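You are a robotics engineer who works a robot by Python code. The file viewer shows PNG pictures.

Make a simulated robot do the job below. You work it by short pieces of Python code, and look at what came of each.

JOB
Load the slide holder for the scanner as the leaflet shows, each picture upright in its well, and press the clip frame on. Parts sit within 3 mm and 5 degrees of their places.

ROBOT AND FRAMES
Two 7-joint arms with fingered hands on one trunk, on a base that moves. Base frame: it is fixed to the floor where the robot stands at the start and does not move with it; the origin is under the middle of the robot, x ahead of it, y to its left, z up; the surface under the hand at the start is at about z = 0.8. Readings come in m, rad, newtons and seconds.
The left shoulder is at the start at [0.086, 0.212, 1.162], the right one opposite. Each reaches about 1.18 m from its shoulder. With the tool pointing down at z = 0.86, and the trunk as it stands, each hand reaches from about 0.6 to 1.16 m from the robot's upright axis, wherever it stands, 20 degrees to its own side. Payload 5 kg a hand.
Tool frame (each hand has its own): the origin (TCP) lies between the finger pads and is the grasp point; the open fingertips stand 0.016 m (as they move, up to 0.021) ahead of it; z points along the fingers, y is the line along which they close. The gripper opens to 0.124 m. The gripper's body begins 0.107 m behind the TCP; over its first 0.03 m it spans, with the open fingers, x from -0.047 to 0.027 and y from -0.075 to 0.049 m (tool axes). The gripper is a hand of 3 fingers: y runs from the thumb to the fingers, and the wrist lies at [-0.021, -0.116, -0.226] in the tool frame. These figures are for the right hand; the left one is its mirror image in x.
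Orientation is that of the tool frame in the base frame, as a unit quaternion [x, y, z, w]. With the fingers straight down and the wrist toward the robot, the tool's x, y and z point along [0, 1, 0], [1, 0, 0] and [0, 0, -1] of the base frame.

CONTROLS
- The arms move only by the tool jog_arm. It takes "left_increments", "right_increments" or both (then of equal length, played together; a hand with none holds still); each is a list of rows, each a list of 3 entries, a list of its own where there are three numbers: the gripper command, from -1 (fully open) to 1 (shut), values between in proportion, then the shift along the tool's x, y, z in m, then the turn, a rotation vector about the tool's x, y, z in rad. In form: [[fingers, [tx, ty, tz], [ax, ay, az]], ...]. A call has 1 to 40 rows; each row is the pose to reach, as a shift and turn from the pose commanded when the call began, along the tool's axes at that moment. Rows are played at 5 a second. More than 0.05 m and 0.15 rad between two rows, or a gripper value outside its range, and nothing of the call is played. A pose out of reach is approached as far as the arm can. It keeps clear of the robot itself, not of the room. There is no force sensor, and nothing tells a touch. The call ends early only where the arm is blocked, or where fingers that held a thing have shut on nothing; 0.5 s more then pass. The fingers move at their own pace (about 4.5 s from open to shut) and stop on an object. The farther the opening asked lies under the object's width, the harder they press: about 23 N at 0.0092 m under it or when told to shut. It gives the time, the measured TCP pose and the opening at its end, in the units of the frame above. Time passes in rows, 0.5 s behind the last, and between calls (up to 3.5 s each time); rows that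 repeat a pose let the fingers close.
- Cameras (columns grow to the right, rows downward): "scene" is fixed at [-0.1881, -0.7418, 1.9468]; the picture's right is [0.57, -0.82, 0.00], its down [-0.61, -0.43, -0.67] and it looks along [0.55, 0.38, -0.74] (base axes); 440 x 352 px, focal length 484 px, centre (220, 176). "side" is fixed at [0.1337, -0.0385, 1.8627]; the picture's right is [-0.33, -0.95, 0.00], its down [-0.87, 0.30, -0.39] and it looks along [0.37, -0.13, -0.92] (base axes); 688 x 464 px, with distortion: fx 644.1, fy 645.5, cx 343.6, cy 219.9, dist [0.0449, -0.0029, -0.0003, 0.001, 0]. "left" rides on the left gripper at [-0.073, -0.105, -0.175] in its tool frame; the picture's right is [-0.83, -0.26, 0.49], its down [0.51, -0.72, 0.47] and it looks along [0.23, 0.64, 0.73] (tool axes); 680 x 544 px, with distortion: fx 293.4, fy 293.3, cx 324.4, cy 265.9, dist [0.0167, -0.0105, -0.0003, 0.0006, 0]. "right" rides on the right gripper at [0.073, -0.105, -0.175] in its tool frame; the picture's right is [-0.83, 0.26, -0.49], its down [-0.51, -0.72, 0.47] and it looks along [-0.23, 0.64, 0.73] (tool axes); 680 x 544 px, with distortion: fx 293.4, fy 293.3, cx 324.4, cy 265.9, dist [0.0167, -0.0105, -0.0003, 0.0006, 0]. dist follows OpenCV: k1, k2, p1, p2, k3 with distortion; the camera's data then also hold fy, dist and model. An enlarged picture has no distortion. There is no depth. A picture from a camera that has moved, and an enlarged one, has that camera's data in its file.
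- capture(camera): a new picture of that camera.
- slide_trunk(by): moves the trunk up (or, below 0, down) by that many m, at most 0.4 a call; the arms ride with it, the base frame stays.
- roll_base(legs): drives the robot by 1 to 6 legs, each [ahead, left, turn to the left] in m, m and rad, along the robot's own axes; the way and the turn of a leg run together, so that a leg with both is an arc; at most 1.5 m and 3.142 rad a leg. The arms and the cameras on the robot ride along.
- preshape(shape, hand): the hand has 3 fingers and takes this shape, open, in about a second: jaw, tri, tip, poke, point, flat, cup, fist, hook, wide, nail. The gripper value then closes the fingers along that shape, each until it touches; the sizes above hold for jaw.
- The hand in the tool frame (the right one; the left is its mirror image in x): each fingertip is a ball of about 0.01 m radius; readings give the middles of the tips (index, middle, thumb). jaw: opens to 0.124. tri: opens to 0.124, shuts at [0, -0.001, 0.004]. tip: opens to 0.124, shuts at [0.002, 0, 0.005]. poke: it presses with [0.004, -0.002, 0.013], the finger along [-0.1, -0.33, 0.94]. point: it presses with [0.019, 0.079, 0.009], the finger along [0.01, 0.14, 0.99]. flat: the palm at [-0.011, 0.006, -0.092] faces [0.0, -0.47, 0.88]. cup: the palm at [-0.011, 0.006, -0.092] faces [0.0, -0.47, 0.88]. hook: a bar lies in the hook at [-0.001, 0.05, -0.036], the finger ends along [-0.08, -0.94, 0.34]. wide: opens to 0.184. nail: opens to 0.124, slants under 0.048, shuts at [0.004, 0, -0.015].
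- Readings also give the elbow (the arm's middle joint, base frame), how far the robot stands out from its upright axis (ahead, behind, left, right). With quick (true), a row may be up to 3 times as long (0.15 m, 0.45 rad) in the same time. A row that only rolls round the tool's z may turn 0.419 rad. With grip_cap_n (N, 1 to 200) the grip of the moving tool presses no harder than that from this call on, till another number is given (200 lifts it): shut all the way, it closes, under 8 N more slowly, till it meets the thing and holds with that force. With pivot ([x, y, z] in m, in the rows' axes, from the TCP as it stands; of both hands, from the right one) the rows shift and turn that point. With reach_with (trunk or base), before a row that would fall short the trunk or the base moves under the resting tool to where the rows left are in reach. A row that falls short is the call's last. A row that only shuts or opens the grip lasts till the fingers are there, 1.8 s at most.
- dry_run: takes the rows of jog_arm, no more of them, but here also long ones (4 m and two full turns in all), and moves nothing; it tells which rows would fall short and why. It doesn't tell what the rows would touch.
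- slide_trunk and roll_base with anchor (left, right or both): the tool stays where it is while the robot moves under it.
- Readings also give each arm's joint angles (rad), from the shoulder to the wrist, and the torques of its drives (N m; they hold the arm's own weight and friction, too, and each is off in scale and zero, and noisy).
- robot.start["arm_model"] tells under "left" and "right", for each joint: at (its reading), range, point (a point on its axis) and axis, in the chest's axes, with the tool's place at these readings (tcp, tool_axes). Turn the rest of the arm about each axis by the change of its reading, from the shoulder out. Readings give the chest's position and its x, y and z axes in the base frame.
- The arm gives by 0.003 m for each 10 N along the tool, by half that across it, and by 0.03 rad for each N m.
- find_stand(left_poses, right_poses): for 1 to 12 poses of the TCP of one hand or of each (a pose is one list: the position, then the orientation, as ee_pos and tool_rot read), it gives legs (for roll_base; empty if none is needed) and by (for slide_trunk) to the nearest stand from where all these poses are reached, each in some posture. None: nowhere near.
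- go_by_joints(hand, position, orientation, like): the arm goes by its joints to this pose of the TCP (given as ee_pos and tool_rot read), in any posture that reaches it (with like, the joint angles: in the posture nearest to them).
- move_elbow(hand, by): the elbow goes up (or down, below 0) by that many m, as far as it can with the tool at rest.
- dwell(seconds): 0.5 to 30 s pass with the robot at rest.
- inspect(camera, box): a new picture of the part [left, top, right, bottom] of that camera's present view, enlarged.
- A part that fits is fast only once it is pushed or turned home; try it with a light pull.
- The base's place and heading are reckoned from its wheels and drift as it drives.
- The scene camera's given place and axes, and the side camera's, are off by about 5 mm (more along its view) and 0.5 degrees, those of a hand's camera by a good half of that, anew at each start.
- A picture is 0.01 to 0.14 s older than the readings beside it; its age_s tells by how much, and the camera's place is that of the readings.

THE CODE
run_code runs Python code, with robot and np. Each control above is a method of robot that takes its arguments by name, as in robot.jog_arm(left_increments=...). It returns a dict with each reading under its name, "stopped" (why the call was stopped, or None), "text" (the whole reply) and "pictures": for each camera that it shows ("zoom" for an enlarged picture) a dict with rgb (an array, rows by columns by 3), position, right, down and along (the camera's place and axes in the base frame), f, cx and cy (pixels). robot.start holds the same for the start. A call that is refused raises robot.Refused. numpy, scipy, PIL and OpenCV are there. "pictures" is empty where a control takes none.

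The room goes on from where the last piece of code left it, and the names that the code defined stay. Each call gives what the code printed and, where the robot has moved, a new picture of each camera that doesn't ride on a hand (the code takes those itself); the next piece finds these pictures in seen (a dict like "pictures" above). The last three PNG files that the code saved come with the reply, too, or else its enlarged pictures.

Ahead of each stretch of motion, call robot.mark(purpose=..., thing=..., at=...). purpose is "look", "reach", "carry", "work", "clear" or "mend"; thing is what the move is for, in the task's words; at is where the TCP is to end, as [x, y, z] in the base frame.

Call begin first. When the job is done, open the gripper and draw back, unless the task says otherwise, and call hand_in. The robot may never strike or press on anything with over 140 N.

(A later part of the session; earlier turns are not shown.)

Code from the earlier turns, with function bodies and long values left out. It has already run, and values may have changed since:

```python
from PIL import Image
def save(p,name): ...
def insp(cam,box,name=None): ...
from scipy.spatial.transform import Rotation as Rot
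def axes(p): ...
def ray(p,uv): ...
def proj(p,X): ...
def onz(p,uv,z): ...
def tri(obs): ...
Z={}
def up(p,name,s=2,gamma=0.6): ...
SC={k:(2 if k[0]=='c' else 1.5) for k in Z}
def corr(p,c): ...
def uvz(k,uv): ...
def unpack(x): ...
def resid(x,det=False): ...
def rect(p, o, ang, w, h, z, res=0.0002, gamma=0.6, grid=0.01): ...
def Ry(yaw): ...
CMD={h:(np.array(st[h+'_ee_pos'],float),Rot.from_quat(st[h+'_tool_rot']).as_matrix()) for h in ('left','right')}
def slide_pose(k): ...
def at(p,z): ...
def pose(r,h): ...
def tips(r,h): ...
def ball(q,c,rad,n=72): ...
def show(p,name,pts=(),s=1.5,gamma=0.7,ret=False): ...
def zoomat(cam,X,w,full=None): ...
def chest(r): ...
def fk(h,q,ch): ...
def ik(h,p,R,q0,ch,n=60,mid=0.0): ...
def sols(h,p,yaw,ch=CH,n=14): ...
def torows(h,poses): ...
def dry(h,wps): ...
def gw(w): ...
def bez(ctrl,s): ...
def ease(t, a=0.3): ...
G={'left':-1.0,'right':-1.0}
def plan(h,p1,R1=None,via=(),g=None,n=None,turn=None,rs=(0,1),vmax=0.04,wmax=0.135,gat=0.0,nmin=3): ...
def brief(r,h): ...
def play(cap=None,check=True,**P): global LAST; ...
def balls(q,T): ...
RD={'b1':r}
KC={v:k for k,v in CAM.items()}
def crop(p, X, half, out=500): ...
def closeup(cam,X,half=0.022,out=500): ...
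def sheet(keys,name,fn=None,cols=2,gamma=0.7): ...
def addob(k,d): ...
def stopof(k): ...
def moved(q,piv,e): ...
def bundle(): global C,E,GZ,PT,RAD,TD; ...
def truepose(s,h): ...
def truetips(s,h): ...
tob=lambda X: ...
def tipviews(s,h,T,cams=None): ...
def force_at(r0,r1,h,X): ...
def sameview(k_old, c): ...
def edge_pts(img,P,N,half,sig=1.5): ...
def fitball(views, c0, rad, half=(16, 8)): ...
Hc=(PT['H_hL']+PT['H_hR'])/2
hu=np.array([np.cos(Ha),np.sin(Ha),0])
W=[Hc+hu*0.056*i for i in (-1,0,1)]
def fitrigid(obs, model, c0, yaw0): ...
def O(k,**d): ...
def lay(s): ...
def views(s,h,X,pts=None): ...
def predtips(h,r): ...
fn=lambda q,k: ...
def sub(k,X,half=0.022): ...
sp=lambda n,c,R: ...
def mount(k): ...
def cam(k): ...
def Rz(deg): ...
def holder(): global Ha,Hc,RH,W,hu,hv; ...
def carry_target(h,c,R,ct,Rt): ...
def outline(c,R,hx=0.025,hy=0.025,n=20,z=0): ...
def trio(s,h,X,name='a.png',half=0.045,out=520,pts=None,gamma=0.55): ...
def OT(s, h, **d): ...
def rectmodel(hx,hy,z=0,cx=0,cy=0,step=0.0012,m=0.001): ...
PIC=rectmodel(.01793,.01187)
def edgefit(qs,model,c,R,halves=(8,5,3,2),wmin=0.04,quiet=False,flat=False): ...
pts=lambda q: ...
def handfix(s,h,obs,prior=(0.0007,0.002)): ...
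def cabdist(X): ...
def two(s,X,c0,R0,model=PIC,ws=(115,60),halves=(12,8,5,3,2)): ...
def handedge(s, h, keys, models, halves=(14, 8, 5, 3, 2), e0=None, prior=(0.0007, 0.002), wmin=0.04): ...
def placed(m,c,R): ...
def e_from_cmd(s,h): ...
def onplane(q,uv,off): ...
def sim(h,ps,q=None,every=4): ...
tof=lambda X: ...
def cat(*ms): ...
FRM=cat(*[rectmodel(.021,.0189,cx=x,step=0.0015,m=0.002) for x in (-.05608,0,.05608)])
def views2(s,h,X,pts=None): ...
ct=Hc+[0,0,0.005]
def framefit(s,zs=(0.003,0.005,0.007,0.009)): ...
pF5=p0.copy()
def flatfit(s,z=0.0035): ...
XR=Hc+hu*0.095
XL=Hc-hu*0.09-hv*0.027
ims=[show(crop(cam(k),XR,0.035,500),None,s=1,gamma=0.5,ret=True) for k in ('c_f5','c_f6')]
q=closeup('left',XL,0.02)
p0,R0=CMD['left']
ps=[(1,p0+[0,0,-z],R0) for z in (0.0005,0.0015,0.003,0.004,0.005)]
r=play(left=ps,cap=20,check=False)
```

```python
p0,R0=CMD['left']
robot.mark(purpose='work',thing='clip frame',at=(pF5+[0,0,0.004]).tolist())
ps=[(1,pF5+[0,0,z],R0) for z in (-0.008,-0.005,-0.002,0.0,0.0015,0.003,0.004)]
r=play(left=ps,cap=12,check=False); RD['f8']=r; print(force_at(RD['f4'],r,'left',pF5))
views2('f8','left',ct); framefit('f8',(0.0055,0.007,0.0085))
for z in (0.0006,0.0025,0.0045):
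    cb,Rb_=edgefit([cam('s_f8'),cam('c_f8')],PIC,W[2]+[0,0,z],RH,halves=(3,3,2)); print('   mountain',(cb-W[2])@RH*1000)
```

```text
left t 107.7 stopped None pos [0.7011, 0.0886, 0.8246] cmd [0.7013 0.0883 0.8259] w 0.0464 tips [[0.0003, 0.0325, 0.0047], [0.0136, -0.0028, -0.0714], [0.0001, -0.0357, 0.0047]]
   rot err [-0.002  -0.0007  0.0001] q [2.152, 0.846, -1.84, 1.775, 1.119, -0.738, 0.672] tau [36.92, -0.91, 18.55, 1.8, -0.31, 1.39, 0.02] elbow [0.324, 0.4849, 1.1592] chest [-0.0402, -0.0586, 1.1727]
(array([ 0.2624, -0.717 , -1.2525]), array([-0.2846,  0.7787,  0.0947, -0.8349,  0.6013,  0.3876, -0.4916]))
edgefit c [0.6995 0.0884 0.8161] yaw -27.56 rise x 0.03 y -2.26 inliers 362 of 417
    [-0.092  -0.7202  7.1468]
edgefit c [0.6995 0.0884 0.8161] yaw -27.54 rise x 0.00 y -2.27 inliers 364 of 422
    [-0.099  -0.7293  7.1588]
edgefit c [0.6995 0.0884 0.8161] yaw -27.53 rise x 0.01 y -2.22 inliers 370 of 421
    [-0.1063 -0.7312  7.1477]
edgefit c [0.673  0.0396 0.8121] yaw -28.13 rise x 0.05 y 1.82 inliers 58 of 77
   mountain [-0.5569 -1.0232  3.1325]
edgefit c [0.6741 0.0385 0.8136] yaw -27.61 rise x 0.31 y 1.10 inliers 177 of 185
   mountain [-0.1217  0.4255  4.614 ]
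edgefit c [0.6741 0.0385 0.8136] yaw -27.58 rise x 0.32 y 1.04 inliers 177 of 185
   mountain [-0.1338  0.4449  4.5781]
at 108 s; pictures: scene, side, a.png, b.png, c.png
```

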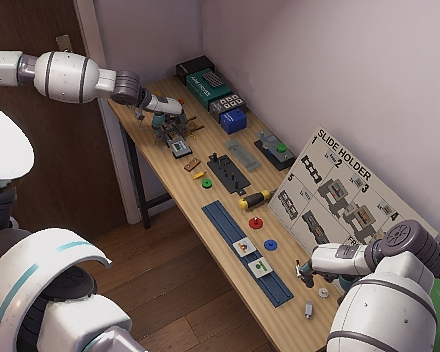

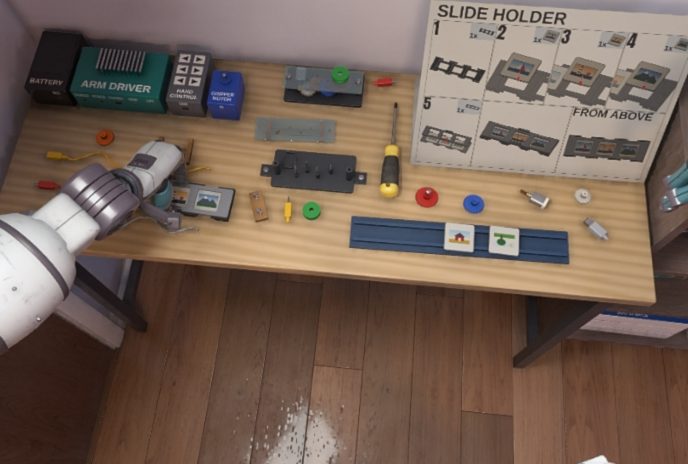

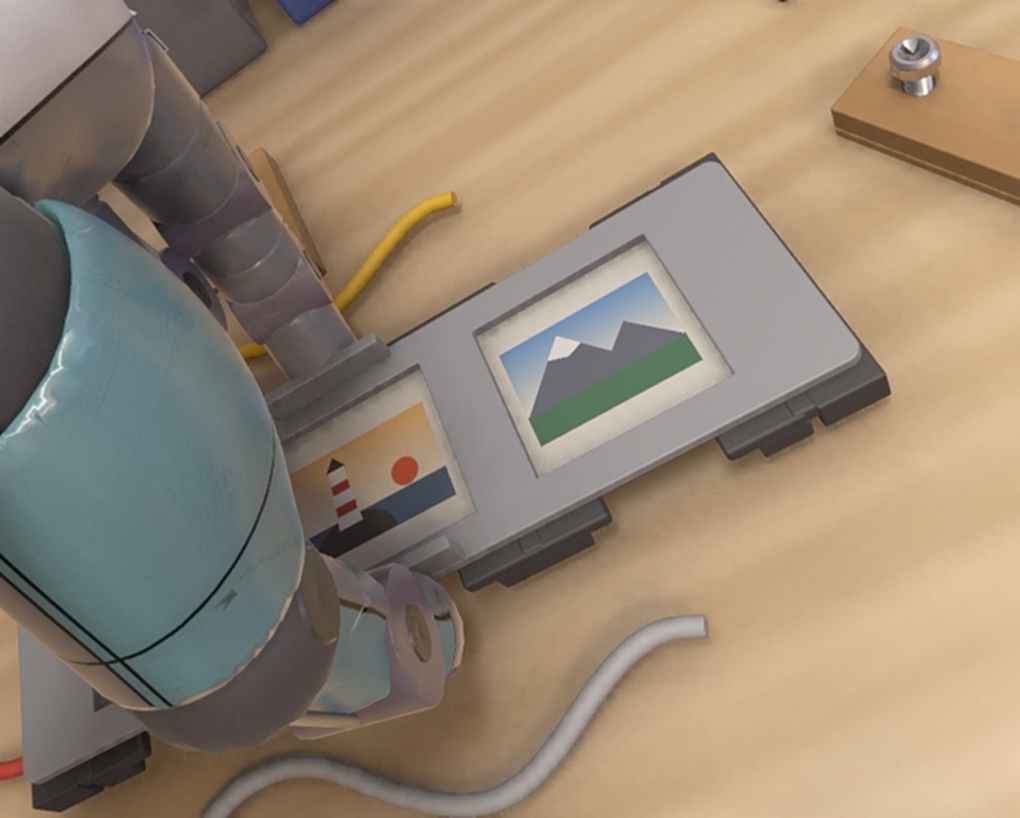

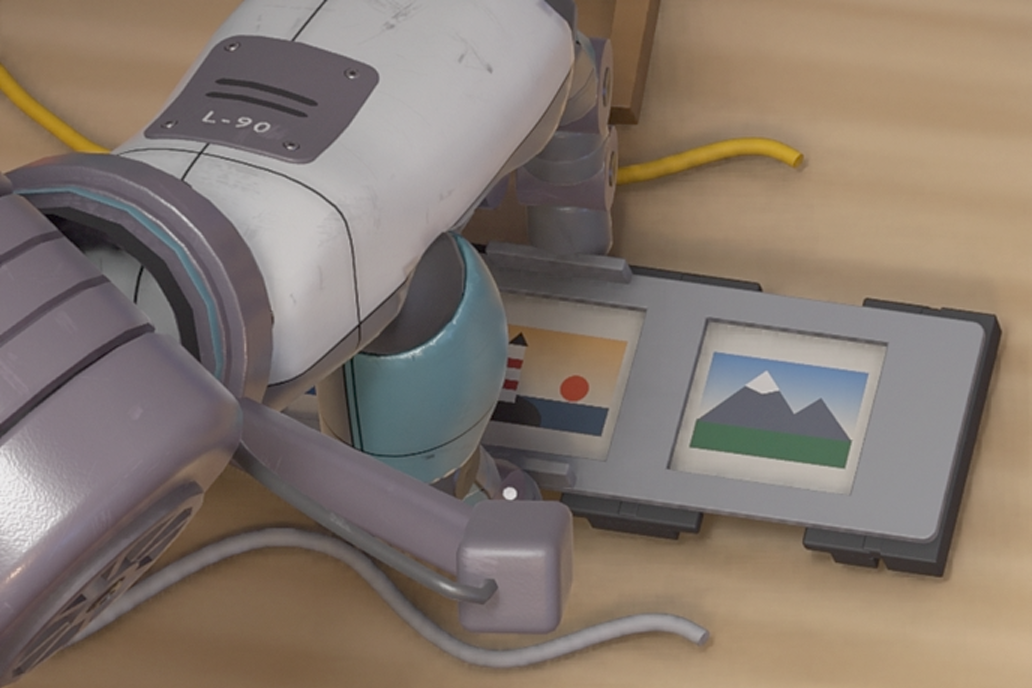

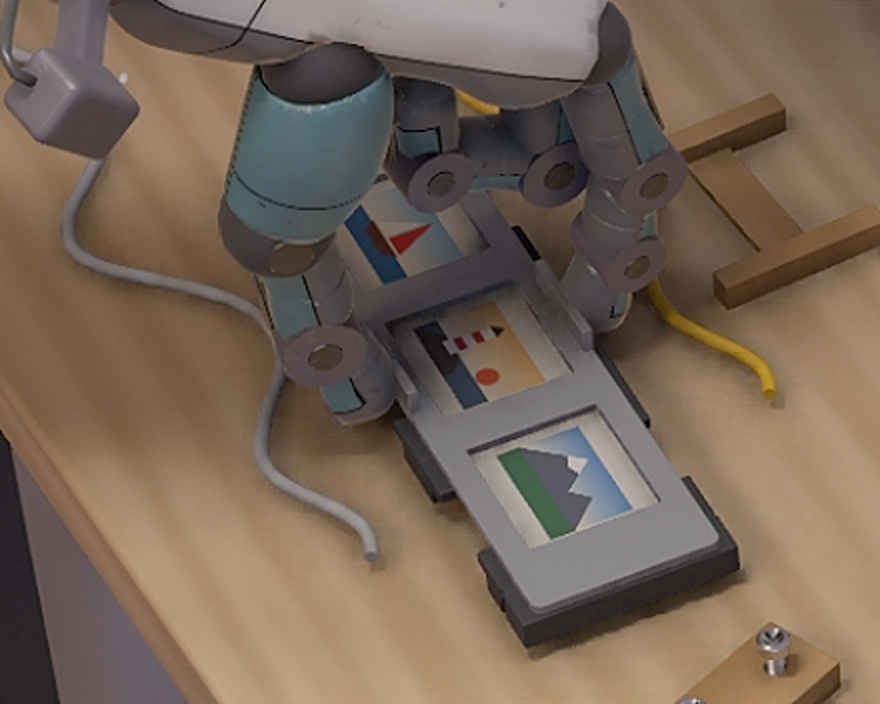

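```python
p0,R0=CMD['left']
robot.mark(purpose='carry',thing='slide holder',at=(pF5+[0,0,-0.0004]).tolist())
r=play(left=[(1,pF5+[0,0,z],R0) for z in (0.003,0.0015,0.0003,-0.0004)],check=False); print(force_at(RD['f4'],r,'left',pF5))
p0,R0=CMD['left']; pw=np.array([0.73,0.10,1.0])
robot.mark(purpose='clear',thing='clip frame',at=pw.tolist())
go=gw(0.064); G['left']=go
ps=[(go,p0,R0),(go,p0,R0)]+plan('left',pw,R0,via=[p0+[0,0,0.08],p0+[0,0,0.12]],g=-1,gat=0.25,vmax=0.022)
r=play(left=ps); RD['e']=r
for c_,w in (('side',125),('scene',70)): k=KC[c_]+'_e'; Z[k]=zoomat(c_,Hc,w); SC[k]=1.5
cf,Rf=edgefit([cam('s_e'),cam('c_e')],FRM,Hc+[0,0,0.0033],Rz(0.5)@RH,halves=(4,3,2,2)); print('frame',(cf-Hc)@RH*1000)
for i in range(3):
    cb,Rb_=edgefit([cam('s_e'),cam('c_e')],PIC,W[i]+[0,0,.0006],RH,halves=(3,3,2)); print('   ',(cb-W[i])@RH*1000)
yawf=np.arctan2(Rf[1,0],Rf[0,0])
Image.fromarray(np.vstack([rect(cam(k),Hc,yawf,0.21,0.075,GZ['H']+0.0006,gamma=0.8,grid=None) for k in ('s_e','c_e')])).save('a.png')
Z['l_e']=zoomat('left',Hc,230); SC['l_e']=1.5; show(Z['l_e'],'b.png')
p=insp('side',[555,100,660,170]); show(p,'c.png',s=1)
```

```text
left t 108.7 stopped None pos [0.7008, 0.0888, 0.8203] cmd [0.7013 0.0883 0.8215] w 0.0464 tips [[0.0003, 0.0325, 0.0047], [0.0136, -0.0028, -0.0714], [0.0003, -0.0351, 0.0036]]
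   rot err [-0.002  -0.0007  0.0001] q [2.147, 0.845, -1.84, 1.772, 1.114, -0.735, 0.672] tau [36.74, -1.35, 18.49, 1.37, -0.43, 1.54, 0.1] elbow [0.32, 0.4861, 1.1599] chest [-0.0402, -0.0586, 1.1727]
(array([-1.1876,  0.0948, -0.2637]), array([-0.37  ,  0.6776,  0.1929, -0.5141,  0.8458,  0.8952, -2.5442]))
left t 113.6 stopped None pos [0.7301, 0.1008, 0.9986] cmd [0.73 0.1  1.  ] w 0.124 tips [[0.0001, 0.0703, 0.0027], [0.0132, -0.0043, -0.0565], [-0.0003, -0.0732, 0.0023]]
   rot err [-0.002  -0.0007  0.0001] q [2.358, 0.843, -1.747, 1.709, 1.433, -0.92, 0.464] tau [36.74, -3.84, 18.24, -0.79, -0.27, 1.54, 0.1] elbow [0.3141, 0.4848, 1.2281] chest [-0.0408, -0.0596, 1.1692]
edgefit c [0.7    0.0888 0.8124] yaw -28.41 rise x 0.04 y -2.83 inliers 490 of 552
frame [-0.6728 -0.5384  3.4555]
edgefit c [0.7265 0.1375 0.81  ] yaw -28.60 rise x 0.27 y 0.68 inliers 178 of 181
    [-0.1228 -0.1925  1.0073]
edgefit c [0.7004 0.0889 0.8093] yaw -28.69 rise x -0.16 y 0.67 inliers 186 of 188
    [-0.9624 -0.2442  0.3344]
edgefit c [0.6739 0.0394 0.8097] yaw -28.34 rise x 0.27 y 0.67 inliers 177 of 180
    [-0.8471 -0.1418  0.7209]
at 114 s; pictures: scene, side, a.png, b.png, c.png
```

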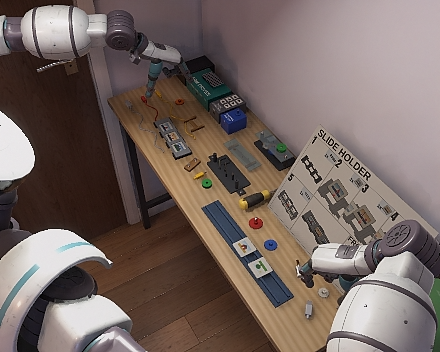

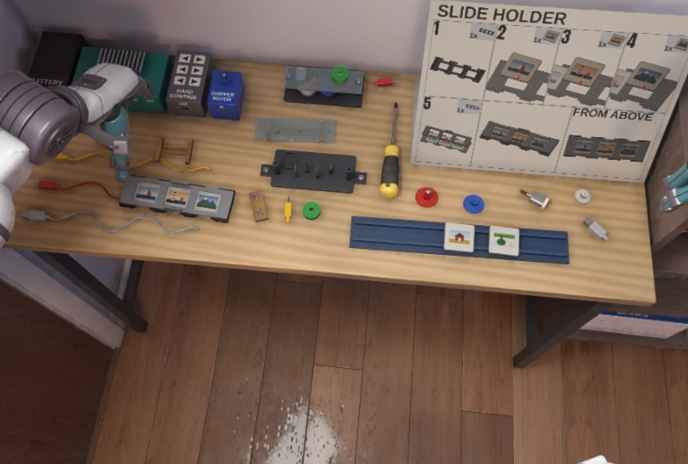

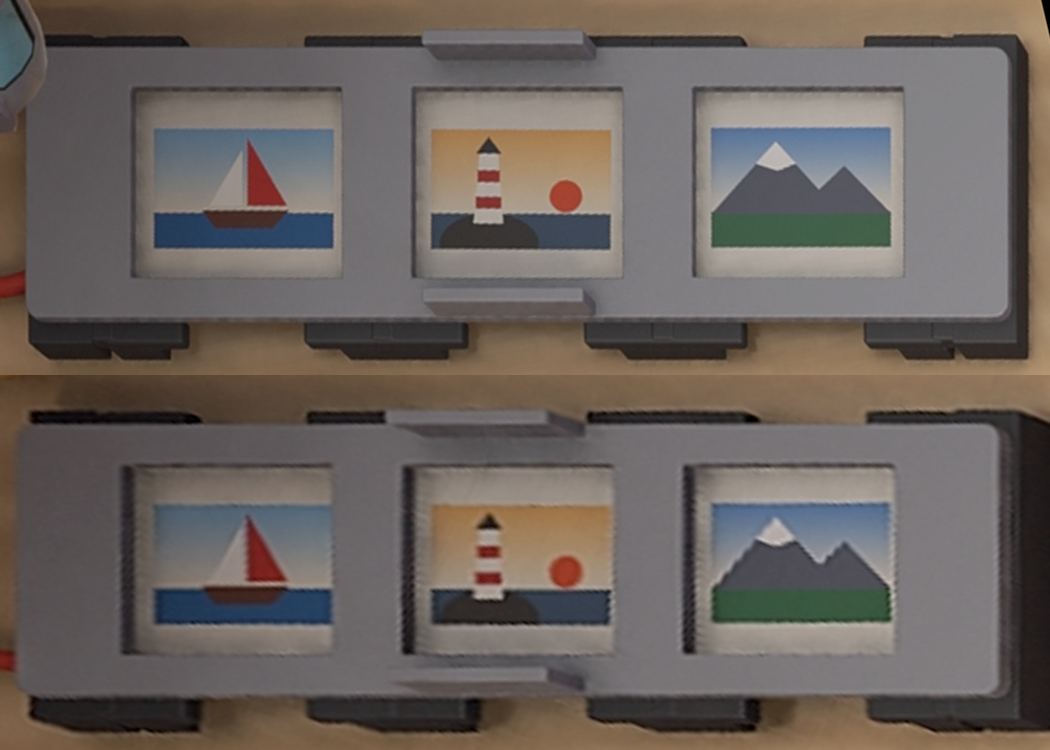

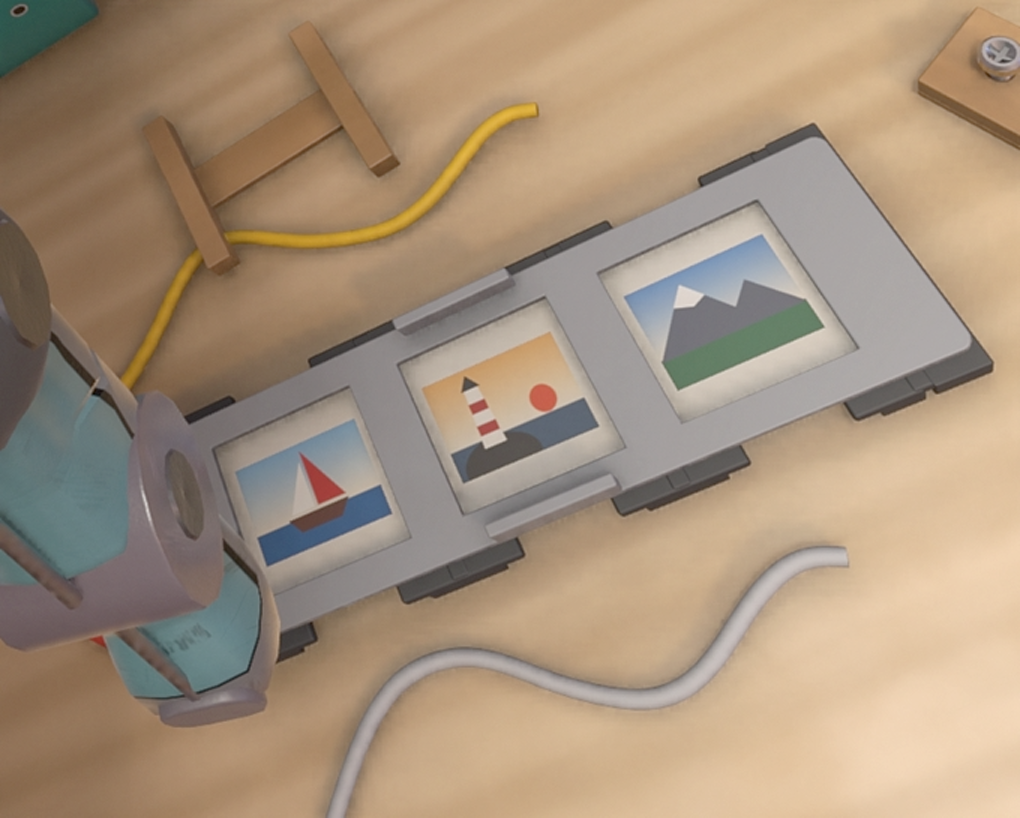

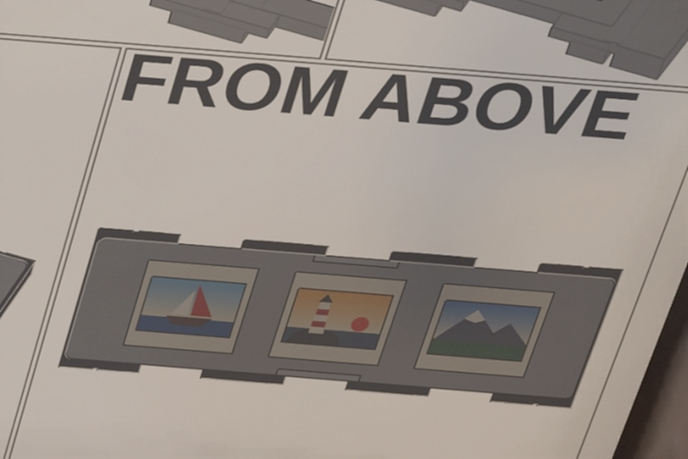

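Request:
hand_in()

```text
Handed in.
```

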